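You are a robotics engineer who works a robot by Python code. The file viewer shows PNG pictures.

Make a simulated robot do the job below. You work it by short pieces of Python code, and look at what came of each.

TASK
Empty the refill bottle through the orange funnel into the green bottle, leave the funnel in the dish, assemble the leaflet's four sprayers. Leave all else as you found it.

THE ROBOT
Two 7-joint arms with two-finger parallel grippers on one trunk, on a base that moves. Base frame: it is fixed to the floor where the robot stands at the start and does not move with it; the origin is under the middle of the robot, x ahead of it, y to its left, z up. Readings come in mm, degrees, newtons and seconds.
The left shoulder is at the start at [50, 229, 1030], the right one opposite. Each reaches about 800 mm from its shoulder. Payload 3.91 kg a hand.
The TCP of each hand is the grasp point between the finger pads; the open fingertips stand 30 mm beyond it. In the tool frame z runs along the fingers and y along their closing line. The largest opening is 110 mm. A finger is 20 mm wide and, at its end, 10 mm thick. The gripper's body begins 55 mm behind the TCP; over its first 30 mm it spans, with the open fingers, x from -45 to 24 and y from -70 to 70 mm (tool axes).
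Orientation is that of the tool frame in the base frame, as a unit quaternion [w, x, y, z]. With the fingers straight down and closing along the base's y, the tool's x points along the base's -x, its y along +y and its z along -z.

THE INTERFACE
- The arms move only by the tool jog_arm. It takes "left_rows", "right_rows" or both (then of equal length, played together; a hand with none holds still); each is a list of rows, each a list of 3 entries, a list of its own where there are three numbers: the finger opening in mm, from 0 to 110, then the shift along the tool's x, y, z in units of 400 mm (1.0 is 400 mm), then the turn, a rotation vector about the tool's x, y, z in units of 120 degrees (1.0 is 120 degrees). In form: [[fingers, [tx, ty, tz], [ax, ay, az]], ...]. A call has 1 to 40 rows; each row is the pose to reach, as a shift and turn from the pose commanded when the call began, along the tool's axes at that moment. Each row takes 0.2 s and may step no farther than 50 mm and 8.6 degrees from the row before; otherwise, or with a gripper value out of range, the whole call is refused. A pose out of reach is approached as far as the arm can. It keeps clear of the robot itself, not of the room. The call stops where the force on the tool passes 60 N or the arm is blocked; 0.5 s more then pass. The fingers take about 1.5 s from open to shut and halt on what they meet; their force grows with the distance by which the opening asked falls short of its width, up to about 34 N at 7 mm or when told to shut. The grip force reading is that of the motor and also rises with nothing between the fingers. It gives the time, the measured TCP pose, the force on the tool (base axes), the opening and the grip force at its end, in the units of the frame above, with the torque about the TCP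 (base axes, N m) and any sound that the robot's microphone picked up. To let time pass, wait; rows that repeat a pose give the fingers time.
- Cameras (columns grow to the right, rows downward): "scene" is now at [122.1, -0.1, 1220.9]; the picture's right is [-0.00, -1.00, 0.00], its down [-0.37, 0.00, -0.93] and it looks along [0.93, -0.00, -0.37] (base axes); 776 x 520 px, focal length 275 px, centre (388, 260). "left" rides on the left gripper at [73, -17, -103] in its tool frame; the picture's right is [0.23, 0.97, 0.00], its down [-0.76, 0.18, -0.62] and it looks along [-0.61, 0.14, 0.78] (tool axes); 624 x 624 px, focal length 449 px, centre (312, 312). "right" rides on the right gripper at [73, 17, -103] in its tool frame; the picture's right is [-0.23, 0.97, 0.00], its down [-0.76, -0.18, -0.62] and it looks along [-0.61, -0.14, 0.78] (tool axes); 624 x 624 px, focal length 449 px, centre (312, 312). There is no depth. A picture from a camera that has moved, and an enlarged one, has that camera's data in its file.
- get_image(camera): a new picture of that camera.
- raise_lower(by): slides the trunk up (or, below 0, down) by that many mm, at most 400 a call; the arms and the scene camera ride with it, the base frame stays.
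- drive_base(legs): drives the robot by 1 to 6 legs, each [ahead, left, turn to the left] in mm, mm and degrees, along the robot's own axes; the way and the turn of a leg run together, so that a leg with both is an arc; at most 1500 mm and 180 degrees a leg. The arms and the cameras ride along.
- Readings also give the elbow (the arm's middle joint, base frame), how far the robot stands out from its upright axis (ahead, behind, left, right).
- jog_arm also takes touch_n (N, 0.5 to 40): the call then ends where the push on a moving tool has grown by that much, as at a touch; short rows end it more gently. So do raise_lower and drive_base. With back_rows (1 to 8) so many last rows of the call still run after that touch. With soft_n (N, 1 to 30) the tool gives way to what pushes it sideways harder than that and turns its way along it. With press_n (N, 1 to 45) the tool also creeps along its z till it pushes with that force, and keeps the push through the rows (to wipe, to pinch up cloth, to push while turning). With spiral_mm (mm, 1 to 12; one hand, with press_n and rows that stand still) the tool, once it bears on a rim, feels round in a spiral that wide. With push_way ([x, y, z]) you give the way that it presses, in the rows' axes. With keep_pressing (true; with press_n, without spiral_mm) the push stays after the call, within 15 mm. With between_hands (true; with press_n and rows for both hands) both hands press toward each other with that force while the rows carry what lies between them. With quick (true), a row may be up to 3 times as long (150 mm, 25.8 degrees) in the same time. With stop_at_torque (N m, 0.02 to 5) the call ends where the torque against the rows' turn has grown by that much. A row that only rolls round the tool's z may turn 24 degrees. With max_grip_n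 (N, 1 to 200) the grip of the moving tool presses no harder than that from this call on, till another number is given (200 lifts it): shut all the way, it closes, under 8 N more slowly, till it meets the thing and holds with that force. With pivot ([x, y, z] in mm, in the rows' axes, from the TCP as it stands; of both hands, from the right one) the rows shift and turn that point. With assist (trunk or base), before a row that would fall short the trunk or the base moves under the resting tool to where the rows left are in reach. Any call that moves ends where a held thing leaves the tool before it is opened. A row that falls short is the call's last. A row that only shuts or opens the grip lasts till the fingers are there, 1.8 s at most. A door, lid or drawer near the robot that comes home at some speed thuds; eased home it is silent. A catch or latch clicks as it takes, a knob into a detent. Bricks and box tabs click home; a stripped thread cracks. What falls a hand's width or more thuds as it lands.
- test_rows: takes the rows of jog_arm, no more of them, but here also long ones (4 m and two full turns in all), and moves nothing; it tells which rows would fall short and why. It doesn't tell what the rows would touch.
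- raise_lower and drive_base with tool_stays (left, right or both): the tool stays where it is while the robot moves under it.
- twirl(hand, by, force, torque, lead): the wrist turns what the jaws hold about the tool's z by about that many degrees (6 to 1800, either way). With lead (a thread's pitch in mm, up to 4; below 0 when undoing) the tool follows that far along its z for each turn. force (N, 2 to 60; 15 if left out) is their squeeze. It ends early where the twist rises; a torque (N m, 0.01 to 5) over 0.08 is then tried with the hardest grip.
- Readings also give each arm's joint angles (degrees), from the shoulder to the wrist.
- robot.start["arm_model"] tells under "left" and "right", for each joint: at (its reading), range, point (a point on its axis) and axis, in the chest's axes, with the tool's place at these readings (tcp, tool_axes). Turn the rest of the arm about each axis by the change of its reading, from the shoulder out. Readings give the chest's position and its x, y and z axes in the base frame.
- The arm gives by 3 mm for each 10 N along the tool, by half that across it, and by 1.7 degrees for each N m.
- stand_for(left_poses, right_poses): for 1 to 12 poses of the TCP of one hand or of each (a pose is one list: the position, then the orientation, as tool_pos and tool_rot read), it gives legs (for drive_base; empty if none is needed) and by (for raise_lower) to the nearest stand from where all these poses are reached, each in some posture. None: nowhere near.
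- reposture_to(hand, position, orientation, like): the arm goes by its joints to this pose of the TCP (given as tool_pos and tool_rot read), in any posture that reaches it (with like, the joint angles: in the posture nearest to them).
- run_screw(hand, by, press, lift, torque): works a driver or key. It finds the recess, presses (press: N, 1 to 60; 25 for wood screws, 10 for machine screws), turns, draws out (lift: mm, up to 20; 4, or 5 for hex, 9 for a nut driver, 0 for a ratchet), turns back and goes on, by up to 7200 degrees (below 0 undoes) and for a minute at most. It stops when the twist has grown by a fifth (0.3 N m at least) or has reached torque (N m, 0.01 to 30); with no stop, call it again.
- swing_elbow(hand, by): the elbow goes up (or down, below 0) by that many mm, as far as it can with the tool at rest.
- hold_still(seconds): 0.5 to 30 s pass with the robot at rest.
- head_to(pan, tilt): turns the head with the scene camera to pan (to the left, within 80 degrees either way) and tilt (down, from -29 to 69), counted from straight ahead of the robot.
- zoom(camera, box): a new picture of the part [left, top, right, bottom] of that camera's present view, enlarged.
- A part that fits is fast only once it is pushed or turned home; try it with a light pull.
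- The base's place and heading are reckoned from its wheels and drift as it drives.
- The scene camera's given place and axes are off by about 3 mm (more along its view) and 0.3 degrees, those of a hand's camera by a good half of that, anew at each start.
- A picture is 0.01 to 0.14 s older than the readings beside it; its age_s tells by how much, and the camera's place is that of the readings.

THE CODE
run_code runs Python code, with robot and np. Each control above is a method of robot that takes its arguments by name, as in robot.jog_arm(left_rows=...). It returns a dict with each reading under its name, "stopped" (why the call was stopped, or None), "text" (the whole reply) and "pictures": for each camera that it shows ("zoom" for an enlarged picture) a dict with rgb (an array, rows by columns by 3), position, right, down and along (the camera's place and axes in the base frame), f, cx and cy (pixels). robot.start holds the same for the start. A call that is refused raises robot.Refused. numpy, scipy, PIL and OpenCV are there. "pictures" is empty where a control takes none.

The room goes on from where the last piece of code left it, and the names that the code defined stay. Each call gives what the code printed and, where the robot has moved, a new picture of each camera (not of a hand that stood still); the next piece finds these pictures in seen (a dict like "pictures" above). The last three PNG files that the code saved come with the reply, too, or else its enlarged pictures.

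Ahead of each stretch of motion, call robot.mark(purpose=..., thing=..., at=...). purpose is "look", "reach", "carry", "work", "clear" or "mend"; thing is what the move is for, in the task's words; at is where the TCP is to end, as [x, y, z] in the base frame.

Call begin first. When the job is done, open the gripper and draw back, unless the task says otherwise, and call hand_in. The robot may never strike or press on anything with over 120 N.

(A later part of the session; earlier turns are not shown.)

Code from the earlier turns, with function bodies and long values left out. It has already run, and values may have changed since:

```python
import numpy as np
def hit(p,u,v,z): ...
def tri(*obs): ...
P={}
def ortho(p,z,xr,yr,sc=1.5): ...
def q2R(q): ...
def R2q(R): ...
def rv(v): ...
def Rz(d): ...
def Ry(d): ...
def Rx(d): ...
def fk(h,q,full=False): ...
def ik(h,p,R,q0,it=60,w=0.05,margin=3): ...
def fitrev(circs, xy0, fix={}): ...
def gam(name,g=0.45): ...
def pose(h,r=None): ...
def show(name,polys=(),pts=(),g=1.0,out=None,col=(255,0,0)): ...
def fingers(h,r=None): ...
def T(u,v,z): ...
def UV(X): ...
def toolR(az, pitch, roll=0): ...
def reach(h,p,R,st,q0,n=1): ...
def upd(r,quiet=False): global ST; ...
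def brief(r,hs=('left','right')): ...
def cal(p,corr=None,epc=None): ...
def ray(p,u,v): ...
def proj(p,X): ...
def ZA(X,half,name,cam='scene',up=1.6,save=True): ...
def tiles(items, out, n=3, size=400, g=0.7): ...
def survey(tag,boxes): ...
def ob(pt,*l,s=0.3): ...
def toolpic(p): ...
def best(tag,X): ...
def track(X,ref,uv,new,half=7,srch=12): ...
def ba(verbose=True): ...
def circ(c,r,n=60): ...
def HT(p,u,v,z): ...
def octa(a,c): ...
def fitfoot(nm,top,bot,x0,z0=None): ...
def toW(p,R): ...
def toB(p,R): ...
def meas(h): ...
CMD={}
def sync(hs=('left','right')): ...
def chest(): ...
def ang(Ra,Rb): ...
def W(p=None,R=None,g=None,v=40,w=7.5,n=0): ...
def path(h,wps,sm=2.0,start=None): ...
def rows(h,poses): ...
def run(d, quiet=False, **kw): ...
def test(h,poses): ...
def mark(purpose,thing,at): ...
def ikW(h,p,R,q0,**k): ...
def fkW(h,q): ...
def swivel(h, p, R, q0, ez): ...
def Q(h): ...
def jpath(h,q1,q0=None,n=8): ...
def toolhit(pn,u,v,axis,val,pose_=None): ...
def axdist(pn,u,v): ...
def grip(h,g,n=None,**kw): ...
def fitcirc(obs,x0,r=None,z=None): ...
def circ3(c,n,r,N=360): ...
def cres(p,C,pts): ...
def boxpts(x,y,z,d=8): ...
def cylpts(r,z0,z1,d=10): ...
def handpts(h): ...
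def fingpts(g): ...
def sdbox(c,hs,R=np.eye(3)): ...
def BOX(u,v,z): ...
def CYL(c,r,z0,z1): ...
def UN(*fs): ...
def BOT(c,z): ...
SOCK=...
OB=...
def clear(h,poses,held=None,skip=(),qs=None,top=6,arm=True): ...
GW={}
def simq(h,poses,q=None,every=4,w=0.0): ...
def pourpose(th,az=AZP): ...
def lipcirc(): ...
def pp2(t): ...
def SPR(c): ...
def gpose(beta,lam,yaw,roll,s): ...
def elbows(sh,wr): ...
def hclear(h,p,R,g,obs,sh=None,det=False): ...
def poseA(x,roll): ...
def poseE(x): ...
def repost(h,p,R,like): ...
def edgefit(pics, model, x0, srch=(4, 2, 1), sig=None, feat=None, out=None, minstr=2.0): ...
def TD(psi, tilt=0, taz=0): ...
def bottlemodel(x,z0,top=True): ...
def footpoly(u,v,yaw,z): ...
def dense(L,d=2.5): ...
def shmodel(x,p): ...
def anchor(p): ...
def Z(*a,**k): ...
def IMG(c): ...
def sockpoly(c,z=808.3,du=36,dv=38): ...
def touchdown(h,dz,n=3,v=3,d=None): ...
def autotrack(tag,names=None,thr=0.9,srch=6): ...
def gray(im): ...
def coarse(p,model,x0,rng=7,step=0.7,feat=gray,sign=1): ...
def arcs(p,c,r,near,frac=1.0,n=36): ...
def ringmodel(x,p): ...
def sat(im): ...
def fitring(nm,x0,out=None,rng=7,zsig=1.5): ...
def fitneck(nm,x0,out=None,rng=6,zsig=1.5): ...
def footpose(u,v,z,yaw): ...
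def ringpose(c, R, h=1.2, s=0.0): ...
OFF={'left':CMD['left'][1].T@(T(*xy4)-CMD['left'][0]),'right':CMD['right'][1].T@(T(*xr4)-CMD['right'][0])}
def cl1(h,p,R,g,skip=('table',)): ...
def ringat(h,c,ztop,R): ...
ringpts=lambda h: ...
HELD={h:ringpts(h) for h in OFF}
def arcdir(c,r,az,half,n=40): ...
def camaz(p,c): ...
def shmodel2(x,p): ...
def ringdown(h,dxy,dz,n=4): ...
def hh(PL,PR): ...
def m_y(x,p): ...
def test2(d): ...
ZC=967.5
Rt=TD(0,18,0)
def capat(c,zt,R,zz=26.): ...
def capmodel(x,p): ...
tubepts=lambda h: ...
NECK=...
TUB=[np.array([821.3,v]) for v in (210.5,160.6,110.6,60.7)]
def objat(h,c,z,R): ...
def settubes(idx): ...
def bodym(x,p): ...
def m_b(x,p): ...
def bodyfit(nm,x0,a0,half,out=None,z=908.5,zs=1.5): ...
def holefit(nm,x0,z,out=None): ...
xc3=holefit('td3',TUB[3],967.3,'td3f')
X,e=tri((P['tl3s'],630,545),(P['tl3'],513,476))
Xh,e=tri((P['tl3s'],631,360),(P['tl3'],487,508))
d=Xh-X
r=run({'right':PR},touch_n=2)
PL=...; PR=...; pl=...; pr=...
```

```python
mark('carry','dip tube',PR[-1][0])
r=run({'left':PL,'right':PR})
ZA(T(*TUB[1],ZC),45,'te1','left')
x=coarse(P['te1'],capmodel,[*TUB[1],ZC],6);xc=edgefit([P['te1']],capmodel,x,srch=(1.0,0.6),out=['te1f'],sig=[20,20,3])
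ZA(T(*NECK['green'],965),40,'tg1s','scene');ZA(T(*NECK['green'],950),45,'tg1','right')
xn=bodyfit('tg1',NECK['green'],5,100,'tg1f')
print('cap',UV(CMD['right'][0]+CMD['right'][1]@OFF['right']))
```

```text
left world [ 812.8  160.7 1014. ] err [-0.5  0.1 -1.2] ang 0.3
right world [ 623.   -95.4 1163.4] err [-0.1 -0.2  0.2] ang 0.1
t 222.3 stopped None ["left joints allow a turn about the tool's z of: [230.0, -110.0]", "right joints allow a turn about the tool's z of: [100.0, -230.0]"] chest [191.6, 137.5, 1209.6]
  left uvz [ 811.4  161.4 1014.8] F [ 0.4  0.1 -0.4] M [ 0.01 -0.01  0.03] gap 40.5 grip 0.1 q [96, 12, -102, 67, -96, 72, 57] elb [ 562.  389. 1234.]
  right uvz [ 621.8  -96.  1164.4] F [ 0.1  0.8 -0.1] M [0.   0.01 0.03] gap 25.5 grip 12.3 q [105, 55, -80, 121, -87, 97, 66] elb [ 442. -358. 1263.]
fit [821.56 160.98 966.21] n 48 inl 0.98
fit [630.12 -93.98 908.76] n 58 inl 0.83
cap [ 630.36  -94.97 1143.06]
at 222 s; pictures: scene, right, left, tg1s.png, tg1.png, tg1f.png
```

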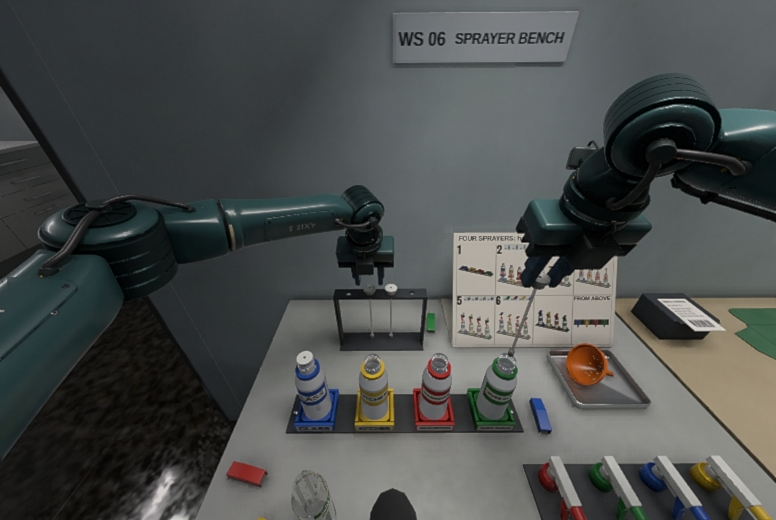

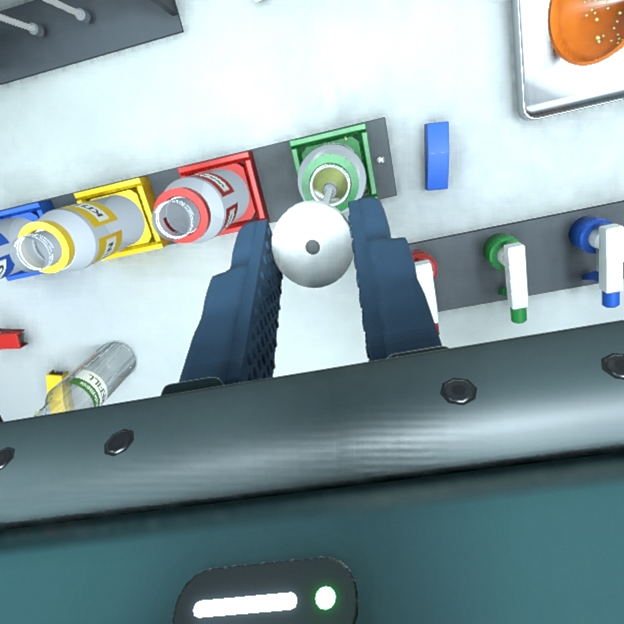

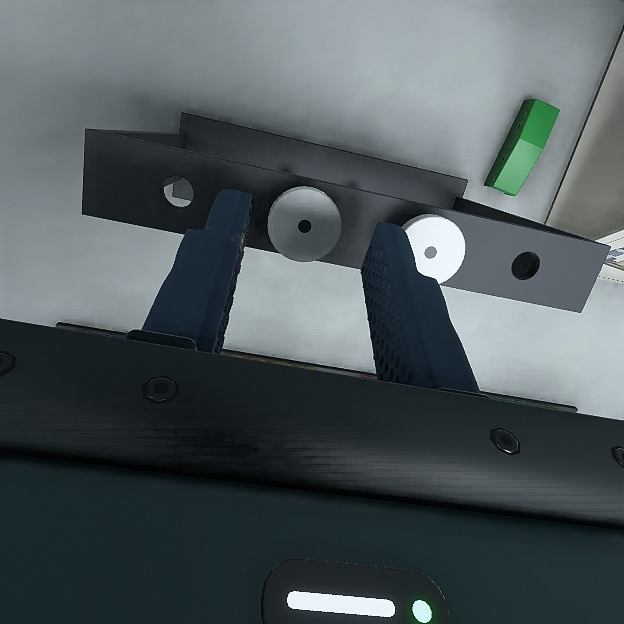

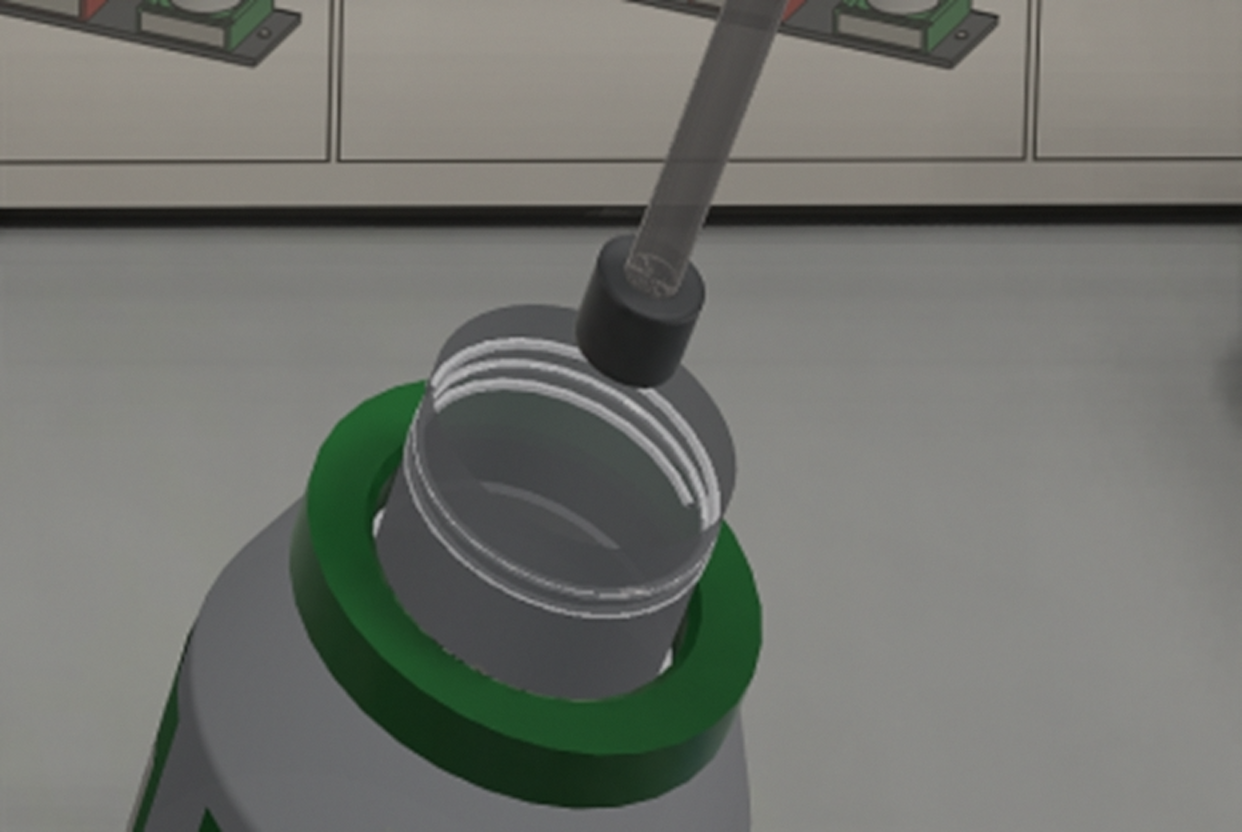

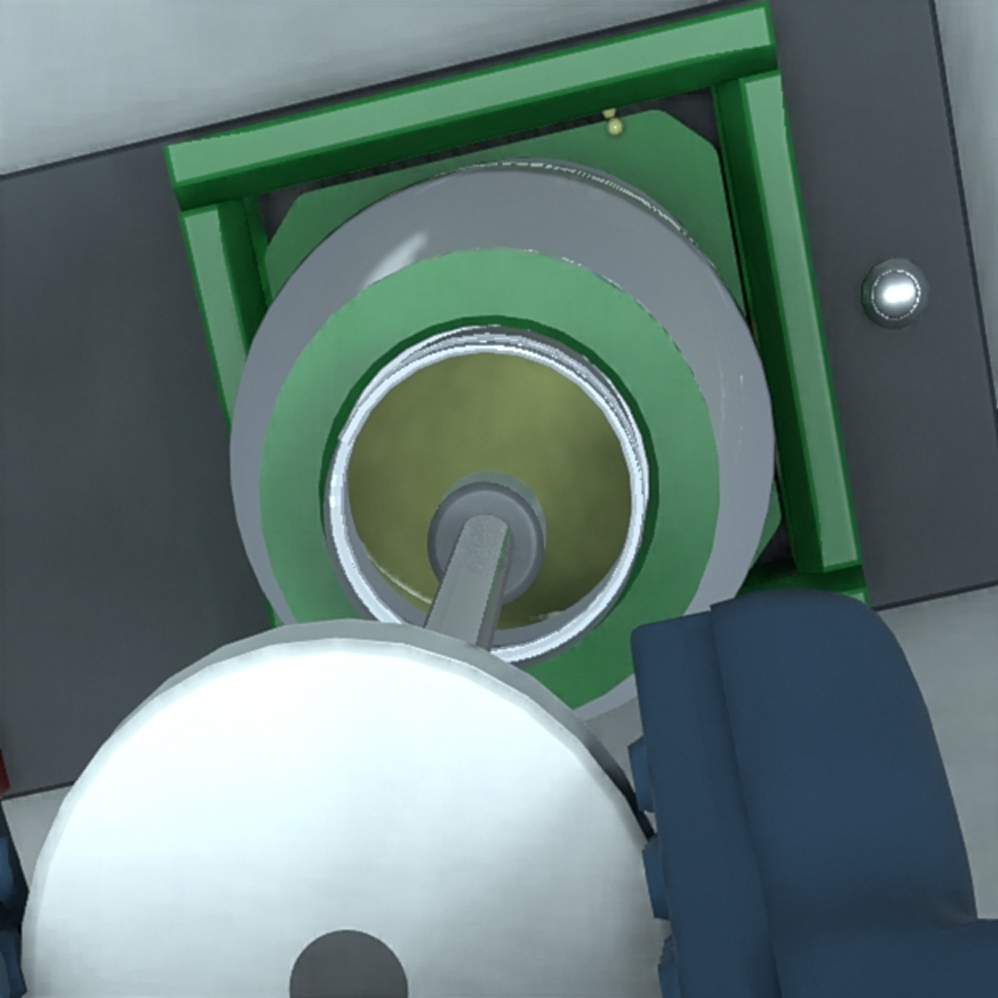

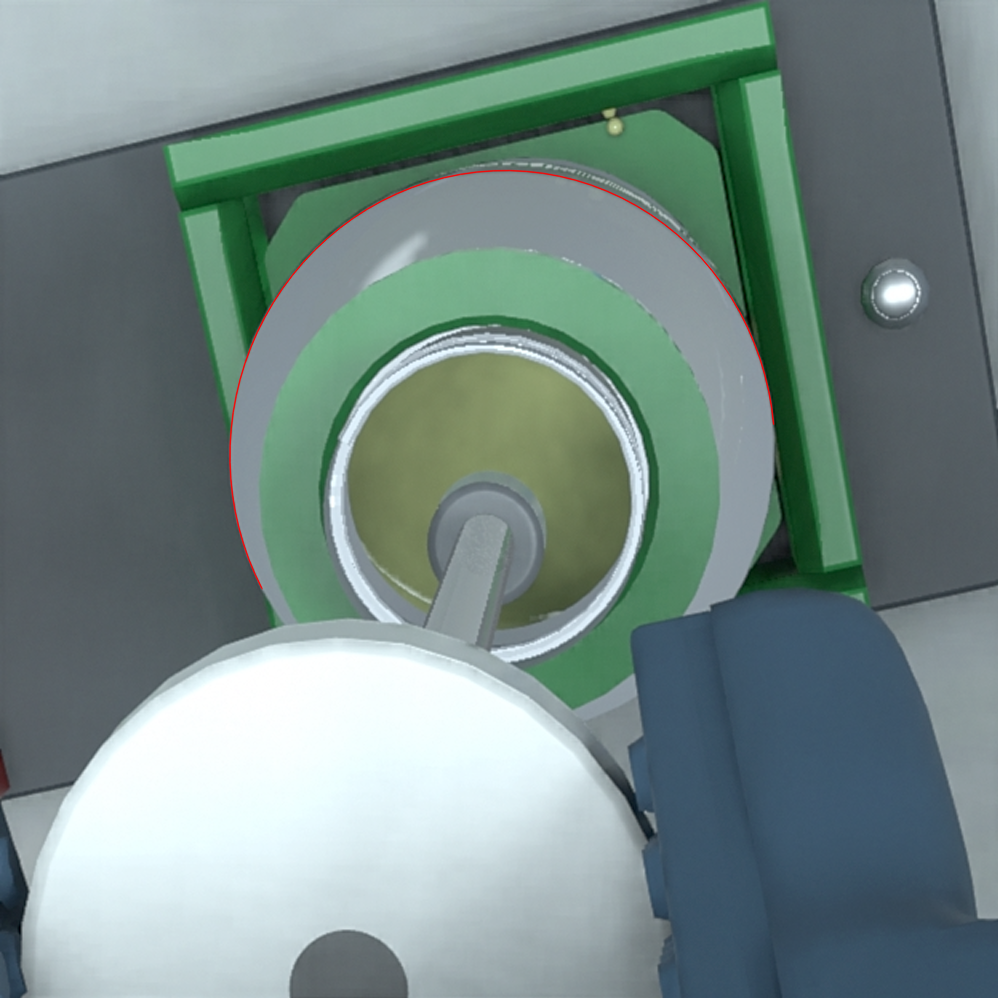

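```python
pl,Rl=CMD['left'];pr,Rr=CMD['right']
d=T(-0.2,0.6,0)
PR=path('right',[W(pr+d+[0,0,-10],v=6),W(pr+d+[0,0,-35],v=12),W(objat('right',(630.2,-94.4),984,Rr),v=22)],sm=2)
tg=capat((821.2,160.9),966.8,Rt,25.3)
PL=path('left',[W(np.r_[tg[:2],pl[2]-10],v=3),W(tg,v=3,g=38)],sm=1.5)
mark('carry','dip tube',PR[-1][0])
r=run({'left':PL,'right':PR})
ZA(T(*TUB[1],ZC),45,'te2','left');ZA(T(*NECK['green'],955),42,'tg2','right')
xn=bodyfit('tg2',NECK['green'],12,80,'tg2f')
cp=UV(CMD['right'][0]+CMD['right'][1]@OFF['right']);print('cap',cp,holefit('tg2',cp,cp[2]))
```

```text
left world [813.2 161.2 987.8] err [-0.2  0.3 -0.1] ang 0.2
right world [ 623.2  -94.3 1005.3] err [0.2 0.4 1.1] ang 0.0
t 225.2 stopped None ["left joints allow a turn about the tool's z of: [230.0, -110.0]", "right joints allow a turn about the tool's z of: [100.0, -240.0]"] chest [192.6, 137.1, 1209.3]
  left uvz [812.2 161.5 988.7] F [ 0.1  0.3 -0.2] M [0.01 0.04 0.04] gap 38.3 grip 0.0 q [93, 12, -104, 66, -97, 69, 58] elb [ 561.  388. 1221.]
  right uvz [ 622.5  -93.9 1005.1] F [-0.1  0.1 -0.1] M [ 0.    0.03 -0.01] gap 25.5 grip 11.9 q [88, 58, -92, 127, -110, 81, 70] elb [ 436. -365. 1202.]
fit [630.58 -94.43 914.18] n 58 inl 0.84
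fit [630.28 -94.32] n 24 inl 1.00
cap [630.27 -94.29 984.32] [630.28 -94.32]
at 225 s; pictures: scene, right, left, te2.png, tg2.png, tg2f.png
```

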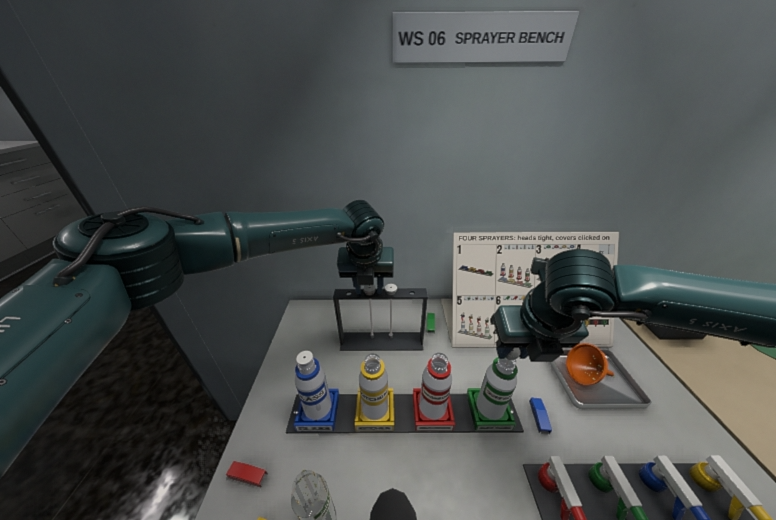

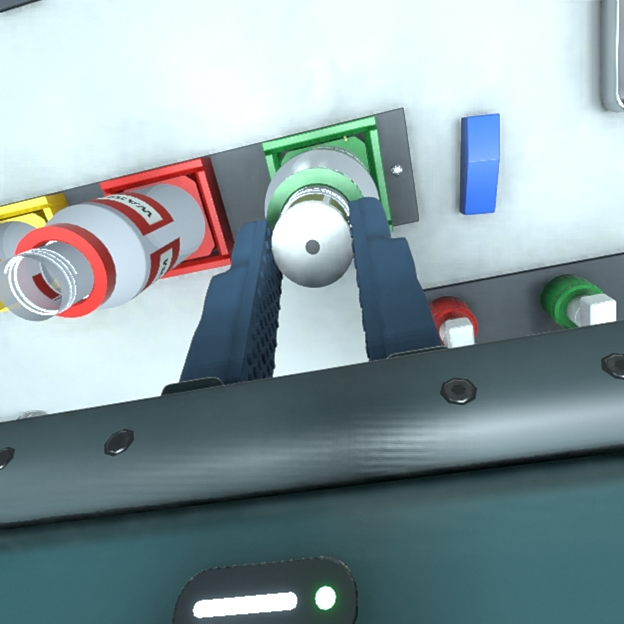

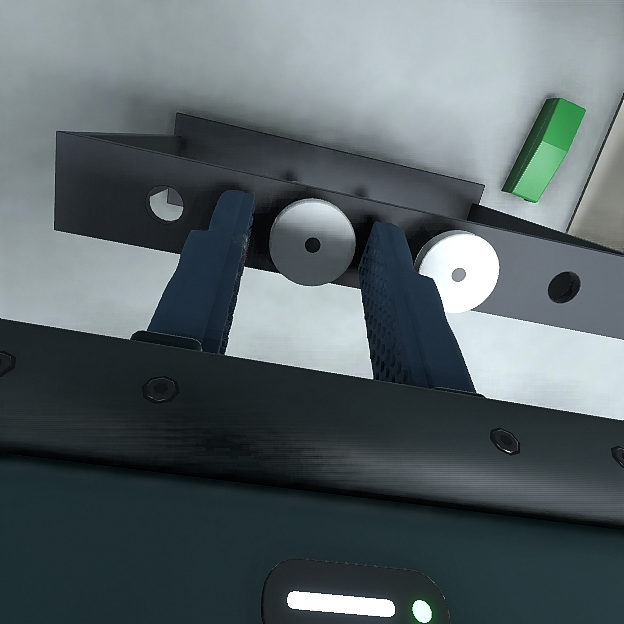

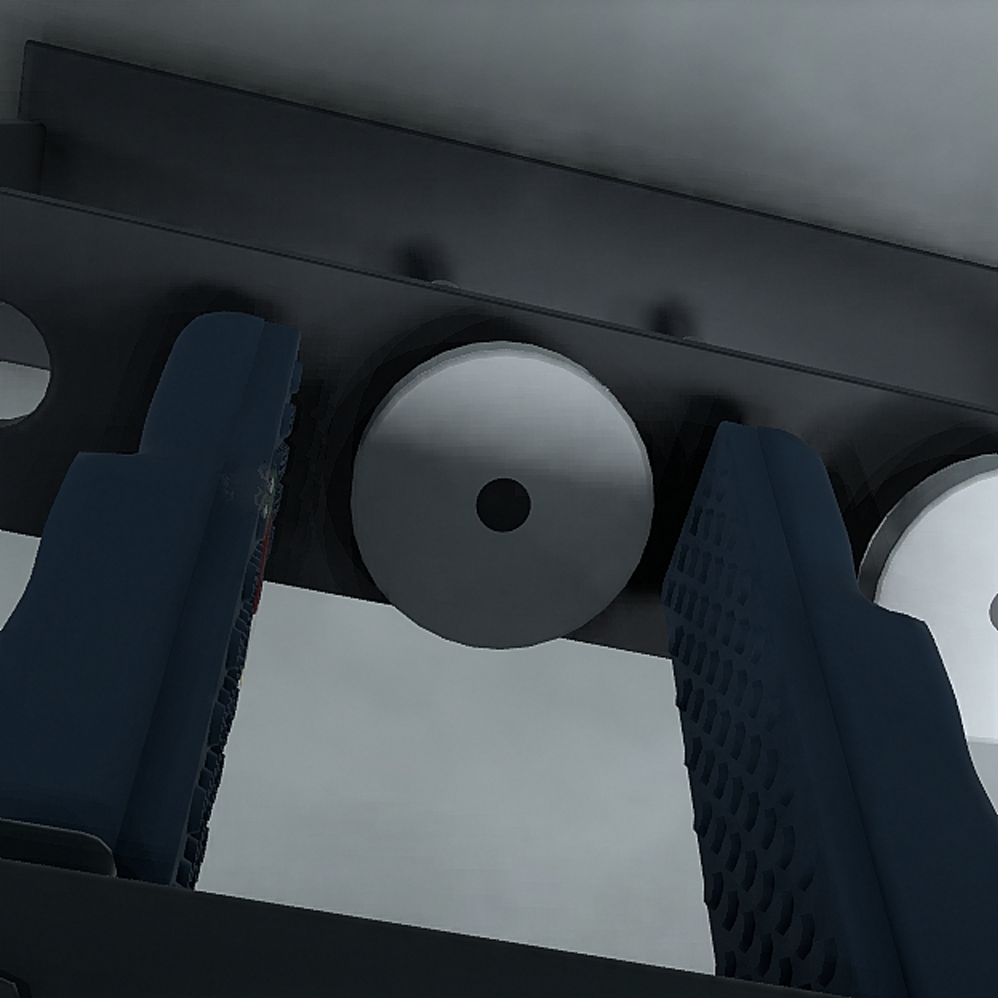

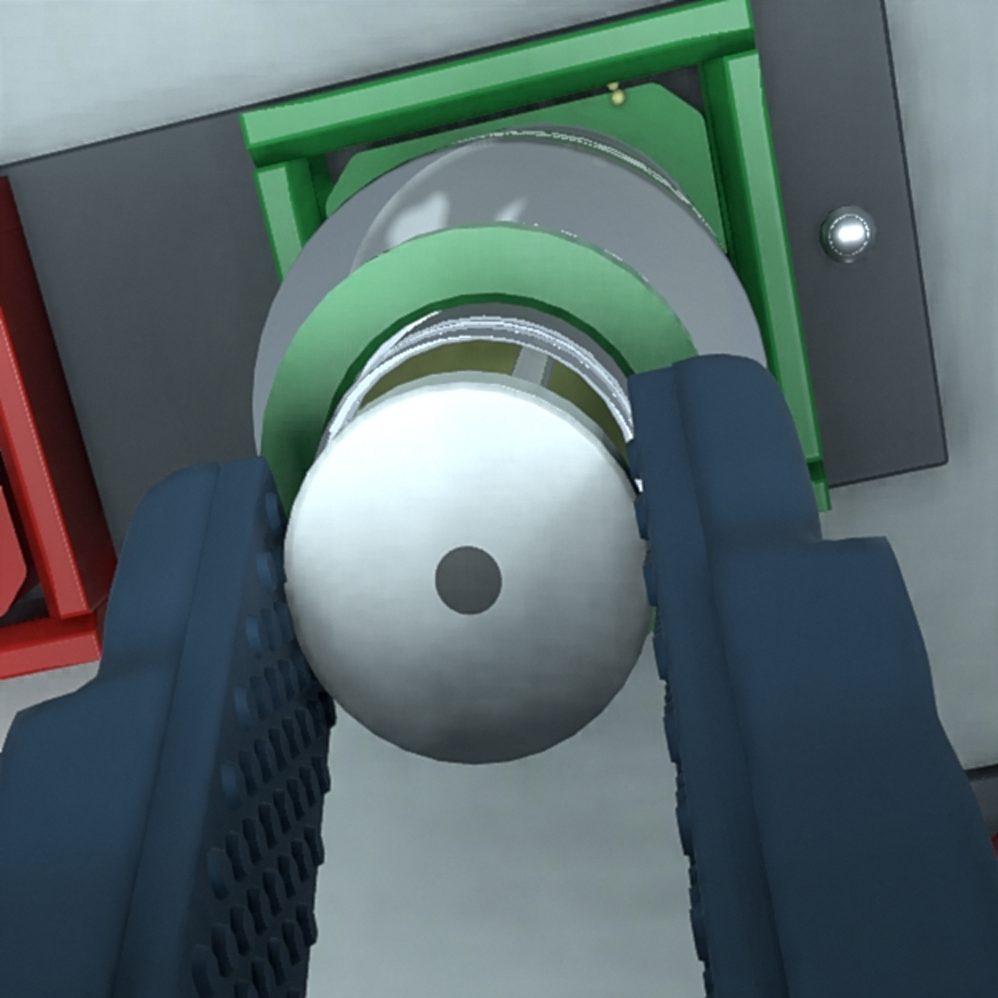

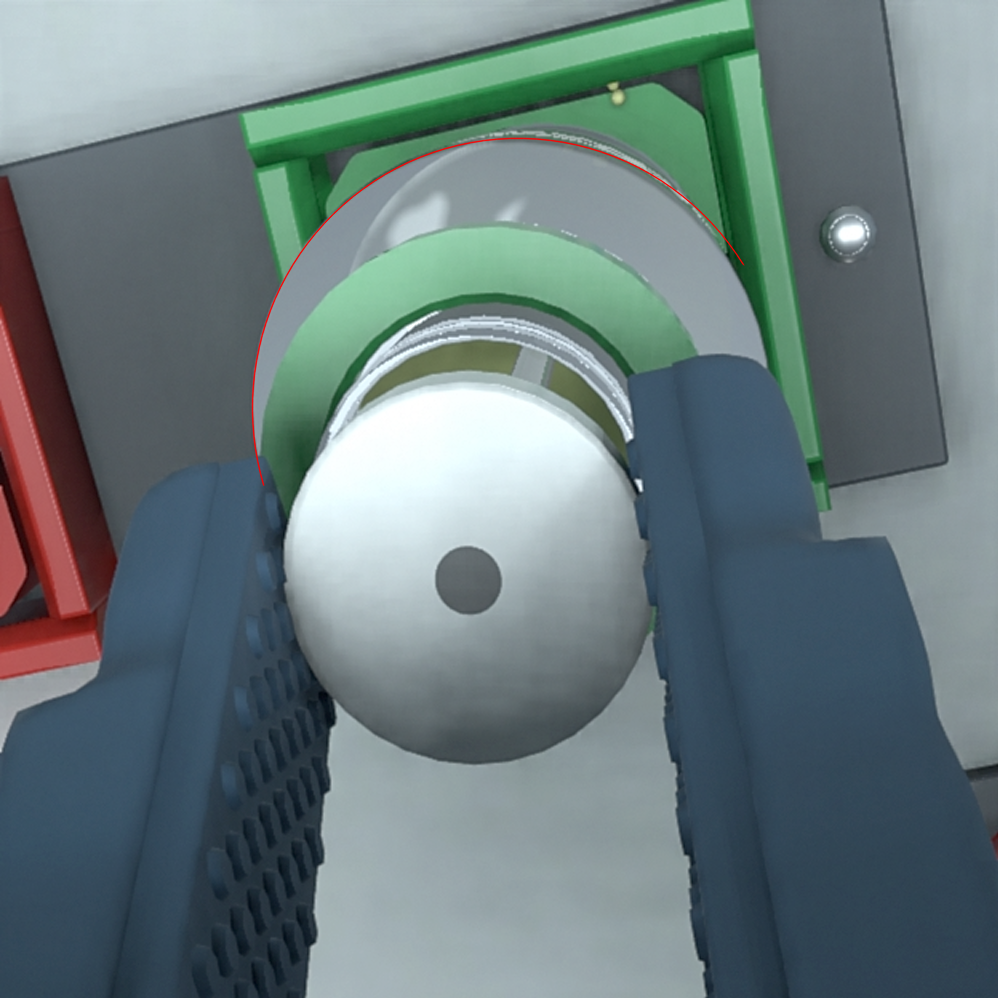

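```python
xn=bodyfit('tg2',NECK['green'],2,82,None,z=909.3,zs=0.1)
pr,Rr=CMD['right'];d=T(np.clip(xn[0]-cp[0],-1.5,1.5),np.clip(xn[1]-cp[1],-1.5,1.5),0);print(UV(d))
PR=path('right',[W(pr+d+[0,0,-4],v=3),W(pr+d+[0,0,-19],v=3)],sm=1)
mark('carry','dip tube',PR[-1][0])
r=run({'right':PR},touch_n=4)
cp=UV(CMD['right'][0]+CMD['right'][1]@OFF['right']);print('cap',cp)
if cp[2]<973.5:
    mark('clear','dip tube',CMD['right'][0])
    r=run({'left':[(CMD['left'][0],CMD['left'][1],0)],'right':[(CMD['right'][0],CMD['right'][1],40)]},max_grip_n=14)
    ZA(T(*TUB[1],ZC),40,'te3','left');xc3=holefit('te3',TUB[1],966.8)
    OFF['left']=CMD['left'][1].T@(T(xc3[0],xc3[1],966.8)-CMD['left'][0]);print(OFF['left'])
    HELD['left']=tubepts('left');GW['left']=27;GW['right']=0
ZA(T(*NECK['green'],962),35,'tg4s','scene');ZA(T(*NECK['green'],962),40,'tg4','right')
```

```text
fit [630.28 -93.43 909.28] n 55 inl 0.95
[0.01 0.86 0.  ]
right world [623.8 -94.6 992.5] err [ 0.7 -1.   7. ] ang 0.2
t 227.1 stopped stopped in row 7 (right hand): the force on the tool changed by as much as was asked; the commanded pose now lies on the row's line, as far along as the tool got ["right joints allow a turn about the tool's z of: [100.0, -250.0]", "stopped in row 7 (right hand): the force on the tool changed by as much as was asked; the commanded pose now lies on the row's line, as far along as the tool got"] chest [192.5, 137.2, 1209.2]
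  right uvz [622.5 -95.3 993.1] F [-0.7  0.1  0.1] M [0.   0.01 0.  ] gap 25.6 grip 12.0 q [86, 58, -93, 126, -112, 80, 71] elb [ 438. -370. 1198.]
cap [630.95 -94.42 972.27]
left world [813.3 161.  988. ] err [-0.1  0.   0.2] ang 0.1
right world [623.9 -94.6 992.6] err [ 0.2 -0.   0. ] ang 0.2
t 228.4 stopped None ["left joints allow a turn about the tool's z of: [230.0, -110.0]", "right joints allow a turn about the tool's z of: [100.0, -250.0]"] chest [192.6, 137.1, 1209.3]
  left uvz [812.1 161.4 988.9] F [-0.3 -0.2 -0.1] M [ 0.01 -0.01 -0.06] gap 25.5 grip 11.6 q [93, 12, -104, 66, -97, 69, 58] elb [ 561.  388. 1221.]
  right uvz [622.5 -95.2 993.2] F [-0.2 -0.9  0. ] M [-0.01  0.02  0.  ] gap 40.3 grip 0.1 q [86, 58, -93, 126, -112, 80, 71] elb [ 438. -370. 1198.]
fit [820.81 160.89] n 24 inl 1.00
[ 0.63  0.12 22.36]
at 228 s; pictures: scene, right, left, te3.png, tg4s.png, tg4.png
```

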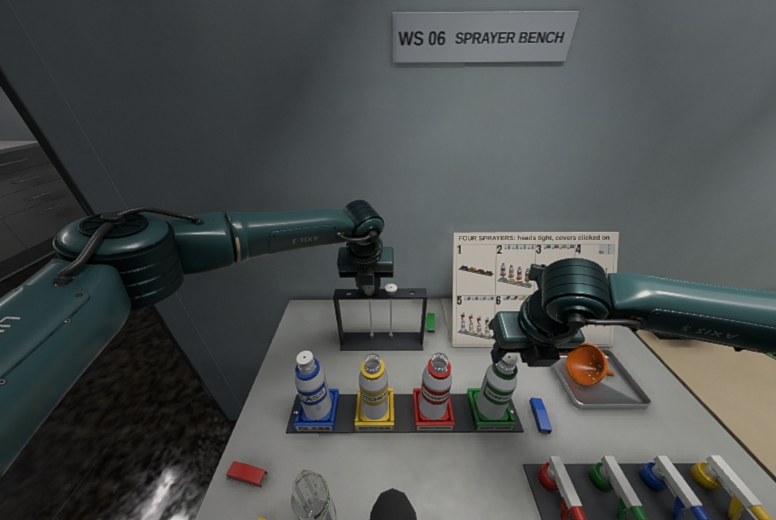

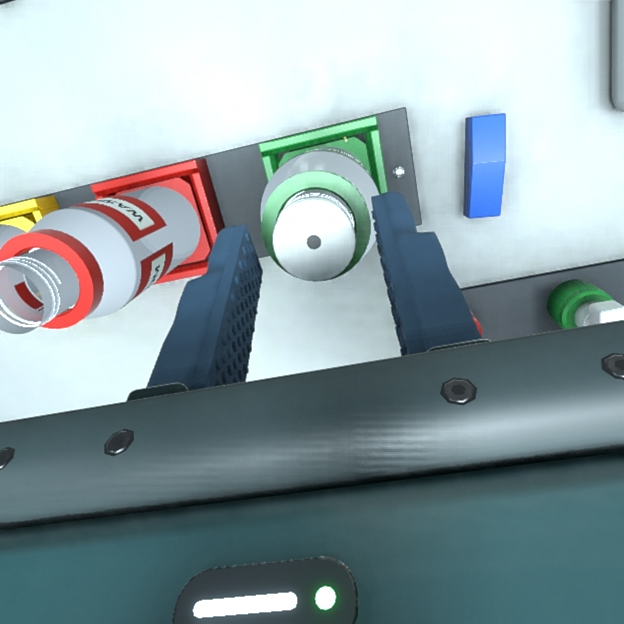

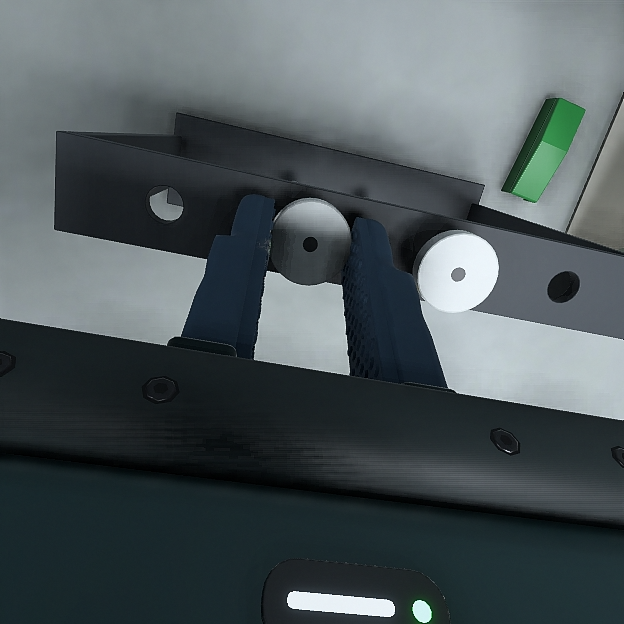

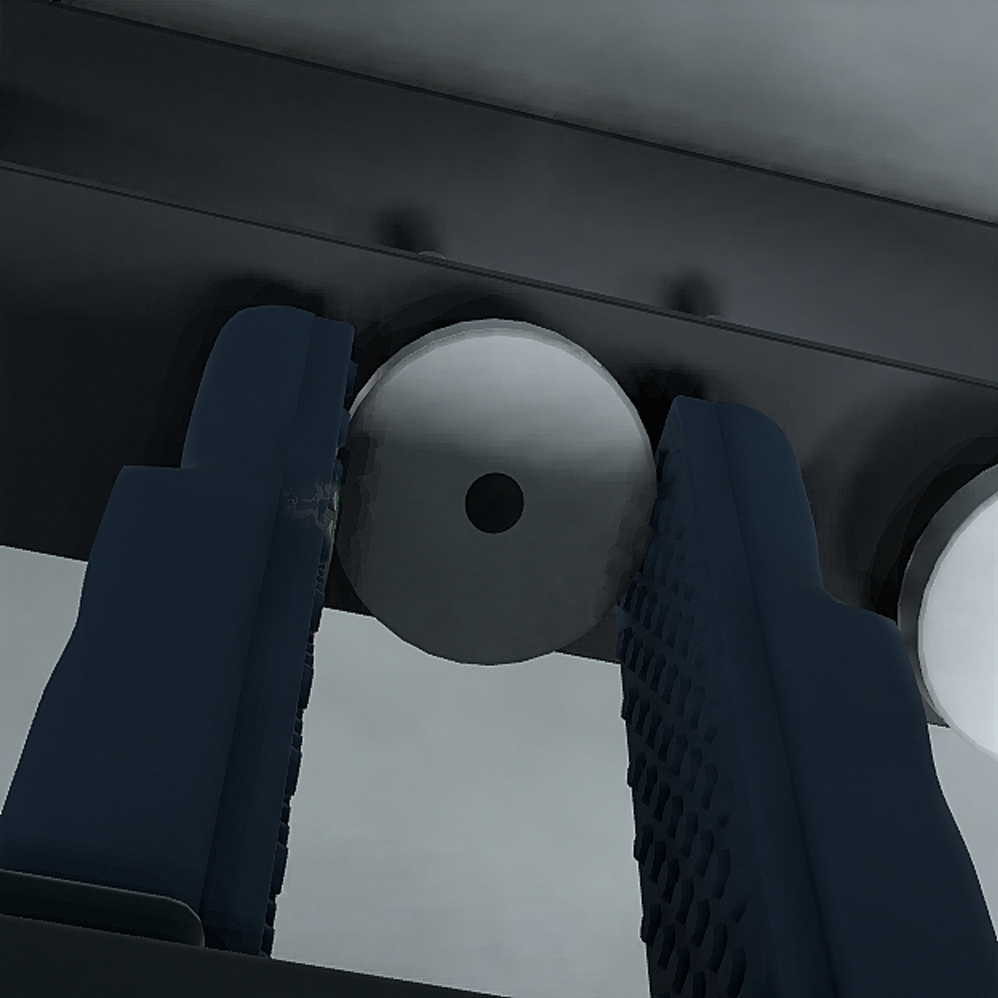

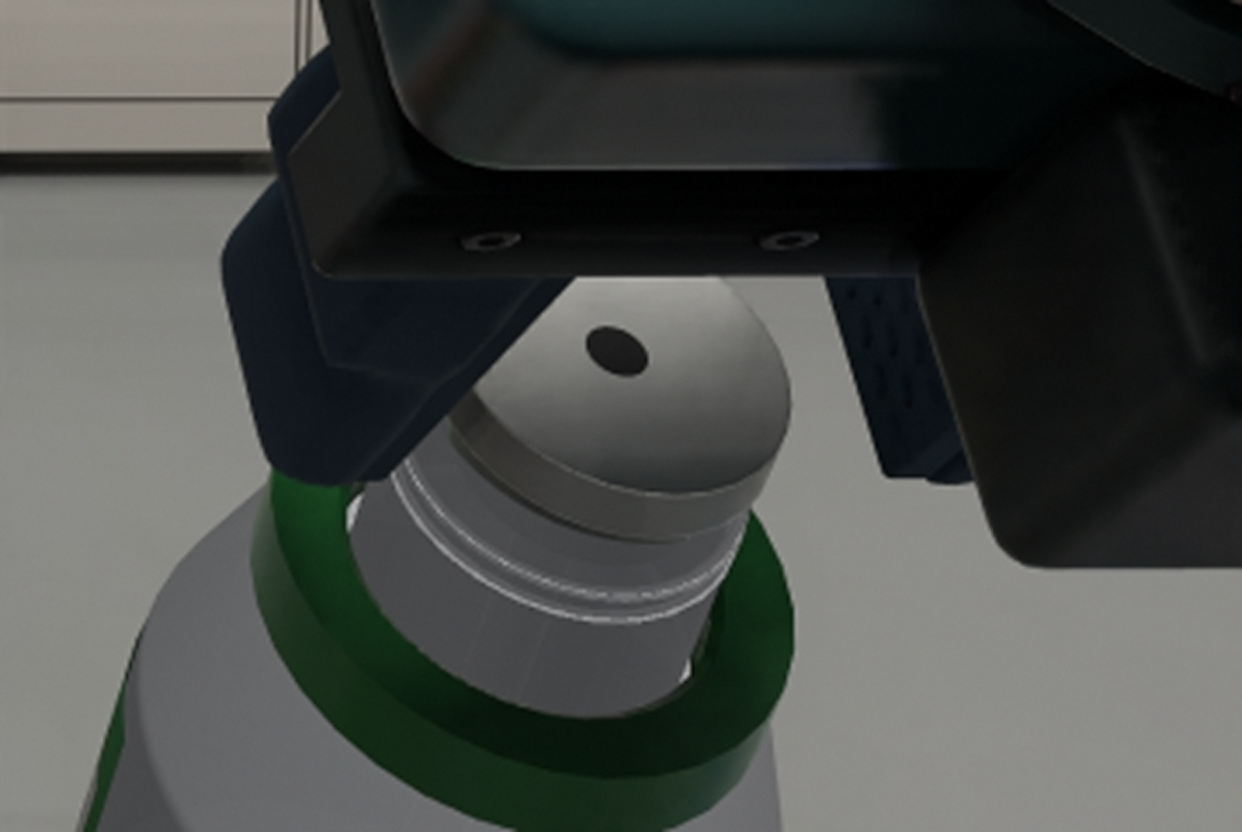

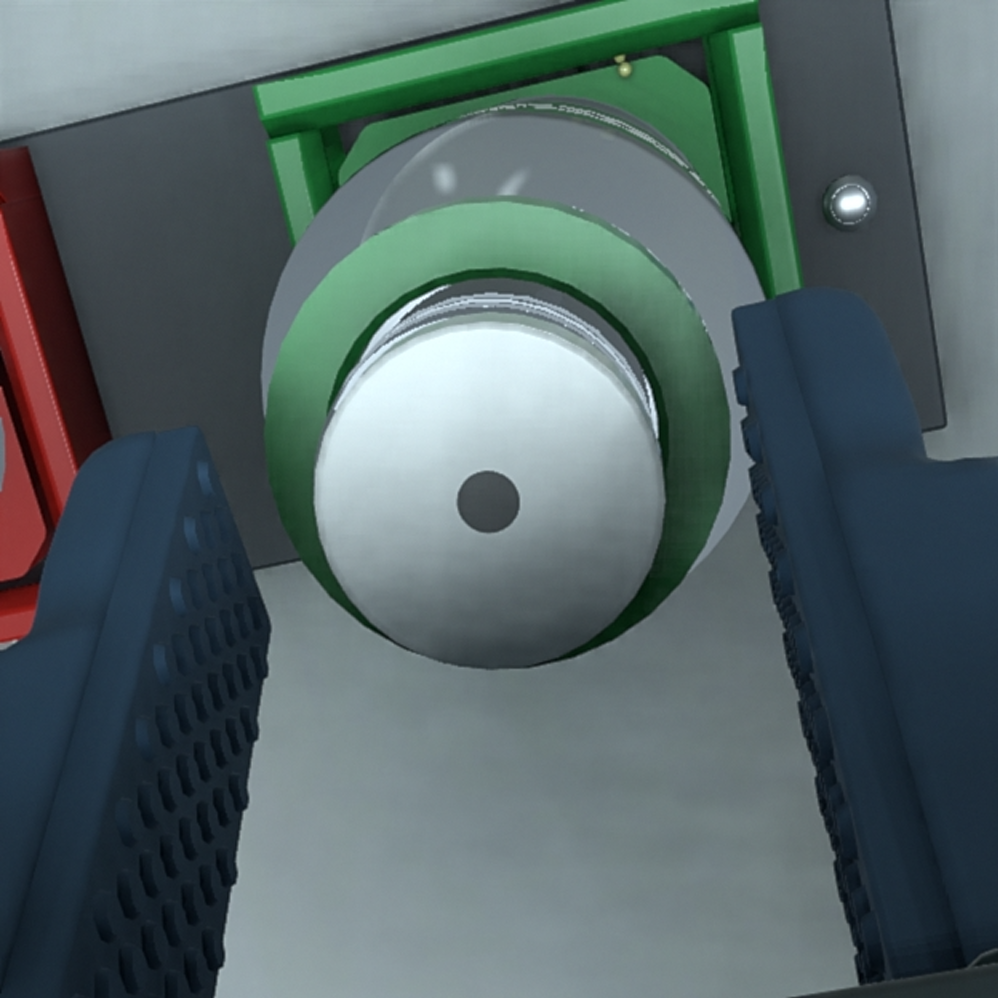

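```python
pl,Rl=CMD['left'];pr,Rr=CMD['right']
for k in ['green']: OB[k]=UN(BOT(SOCK[k],783),CYL(SOCK[k],14.5,950,967))
PL=path('left',[W(pl+[0,0,15],v=8),W(pl+[0,0,122],v=22)],sm=2)
PR=path('right',[W(pr+[0,0,30],v=15),W(T(735,-40,1045),v=22)],sm=2)
clear('right',PR,skip=('table',));hh(PL,PR)
# later pairing: left over yellow, right at tube 3
hh([(objat('left',NECK['yellow'],z,Rl),Rl,26) for z in (1143,1060,984,970)],[(capat(TUB[2],ZC+d,Rt),Rt,40) for d in (26,12,0,0)])
ql=ikW('left',objat('left',NECK['yellow'],984,Rl),Rl,Q('left'),w=0,it=40)[0];qr=ikW('right',capat(TUB[2],ZC,Rt),Rt,np.array([88,14,-94,67,-105,74,56.]),w=0,it=40)[0]
print([UV(x).round(0) for x in fkW('left',ql)[2][3:6]],[UV(x).round(0) for x in fkW('right',qr)[2][3:6]])
mark('carry','dip tube',PL[-1][0])
r=run({'left':PL,'right':PR})
ZA(T(*TUB[1],945),40,'tl5s','scene');ZA(T(*TUB[1],951),40,'tl5','left')
```

```text
clear: [(5, 'fing-green', 0), (74, 'fing-red', 4), (81, 'hand-green', 0), (94, 'fing-rack', 9), (102, 'hand-red', 0), (135, 'fing-tubes', 9)] q end [  92.   39.  -89.   99. -104.   83.   61.]
hand-hand [196, 196, 192, 178, 161, 146, 130, 115, 104, 99]
hand-hand [76, 45, 44, 45]
[array([ 552.,  437., 1258.]), array([ 570.,  344., 1236.]), array([ 566.,  146., 1186.])] [array([ 568., -124., 1196.]), array([ 639.,  -57., 1188.]), array([ 755.,  111., 1170.])]
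left world [ 814.6  162.4 1109.1] err [ 1.3  1.4 -0.7] ang 0.1
right world [ 735.1  -39.9 1044.9] err [ 0.1  0.1 -0.1] ang 0.1
t 230.7 stopped None ["left joints allow a turn about the tool's z of: [220.0, -120.0]", "right joints allow a turn about the tool's z of: [110.0, -230.0]"] chest [192.7, 136.8, 1212.6]
  left uvz [ 813.4  163.3 1109.7] F [-0.1 -1.  -0.1] M [-0.   -0.01 -0.01] gap 25.1 grip 13.1 q [103, 12, -98, 65, -91, 80, 53] elb [ 556.  390. 1282.]
  right uvz [ 734.5  -39.7 1045.1] F [-1.6 -0.   0. ] M [ 0.01 -0.01 -0.01] gap 40.3 grip 0.1 q [91, 38, -88, 99, -104, 83, 61] elb [ 510. -292. 1215.]
at 231 s; pictures: scene, right, left, tl5s.png, tl5.png
```

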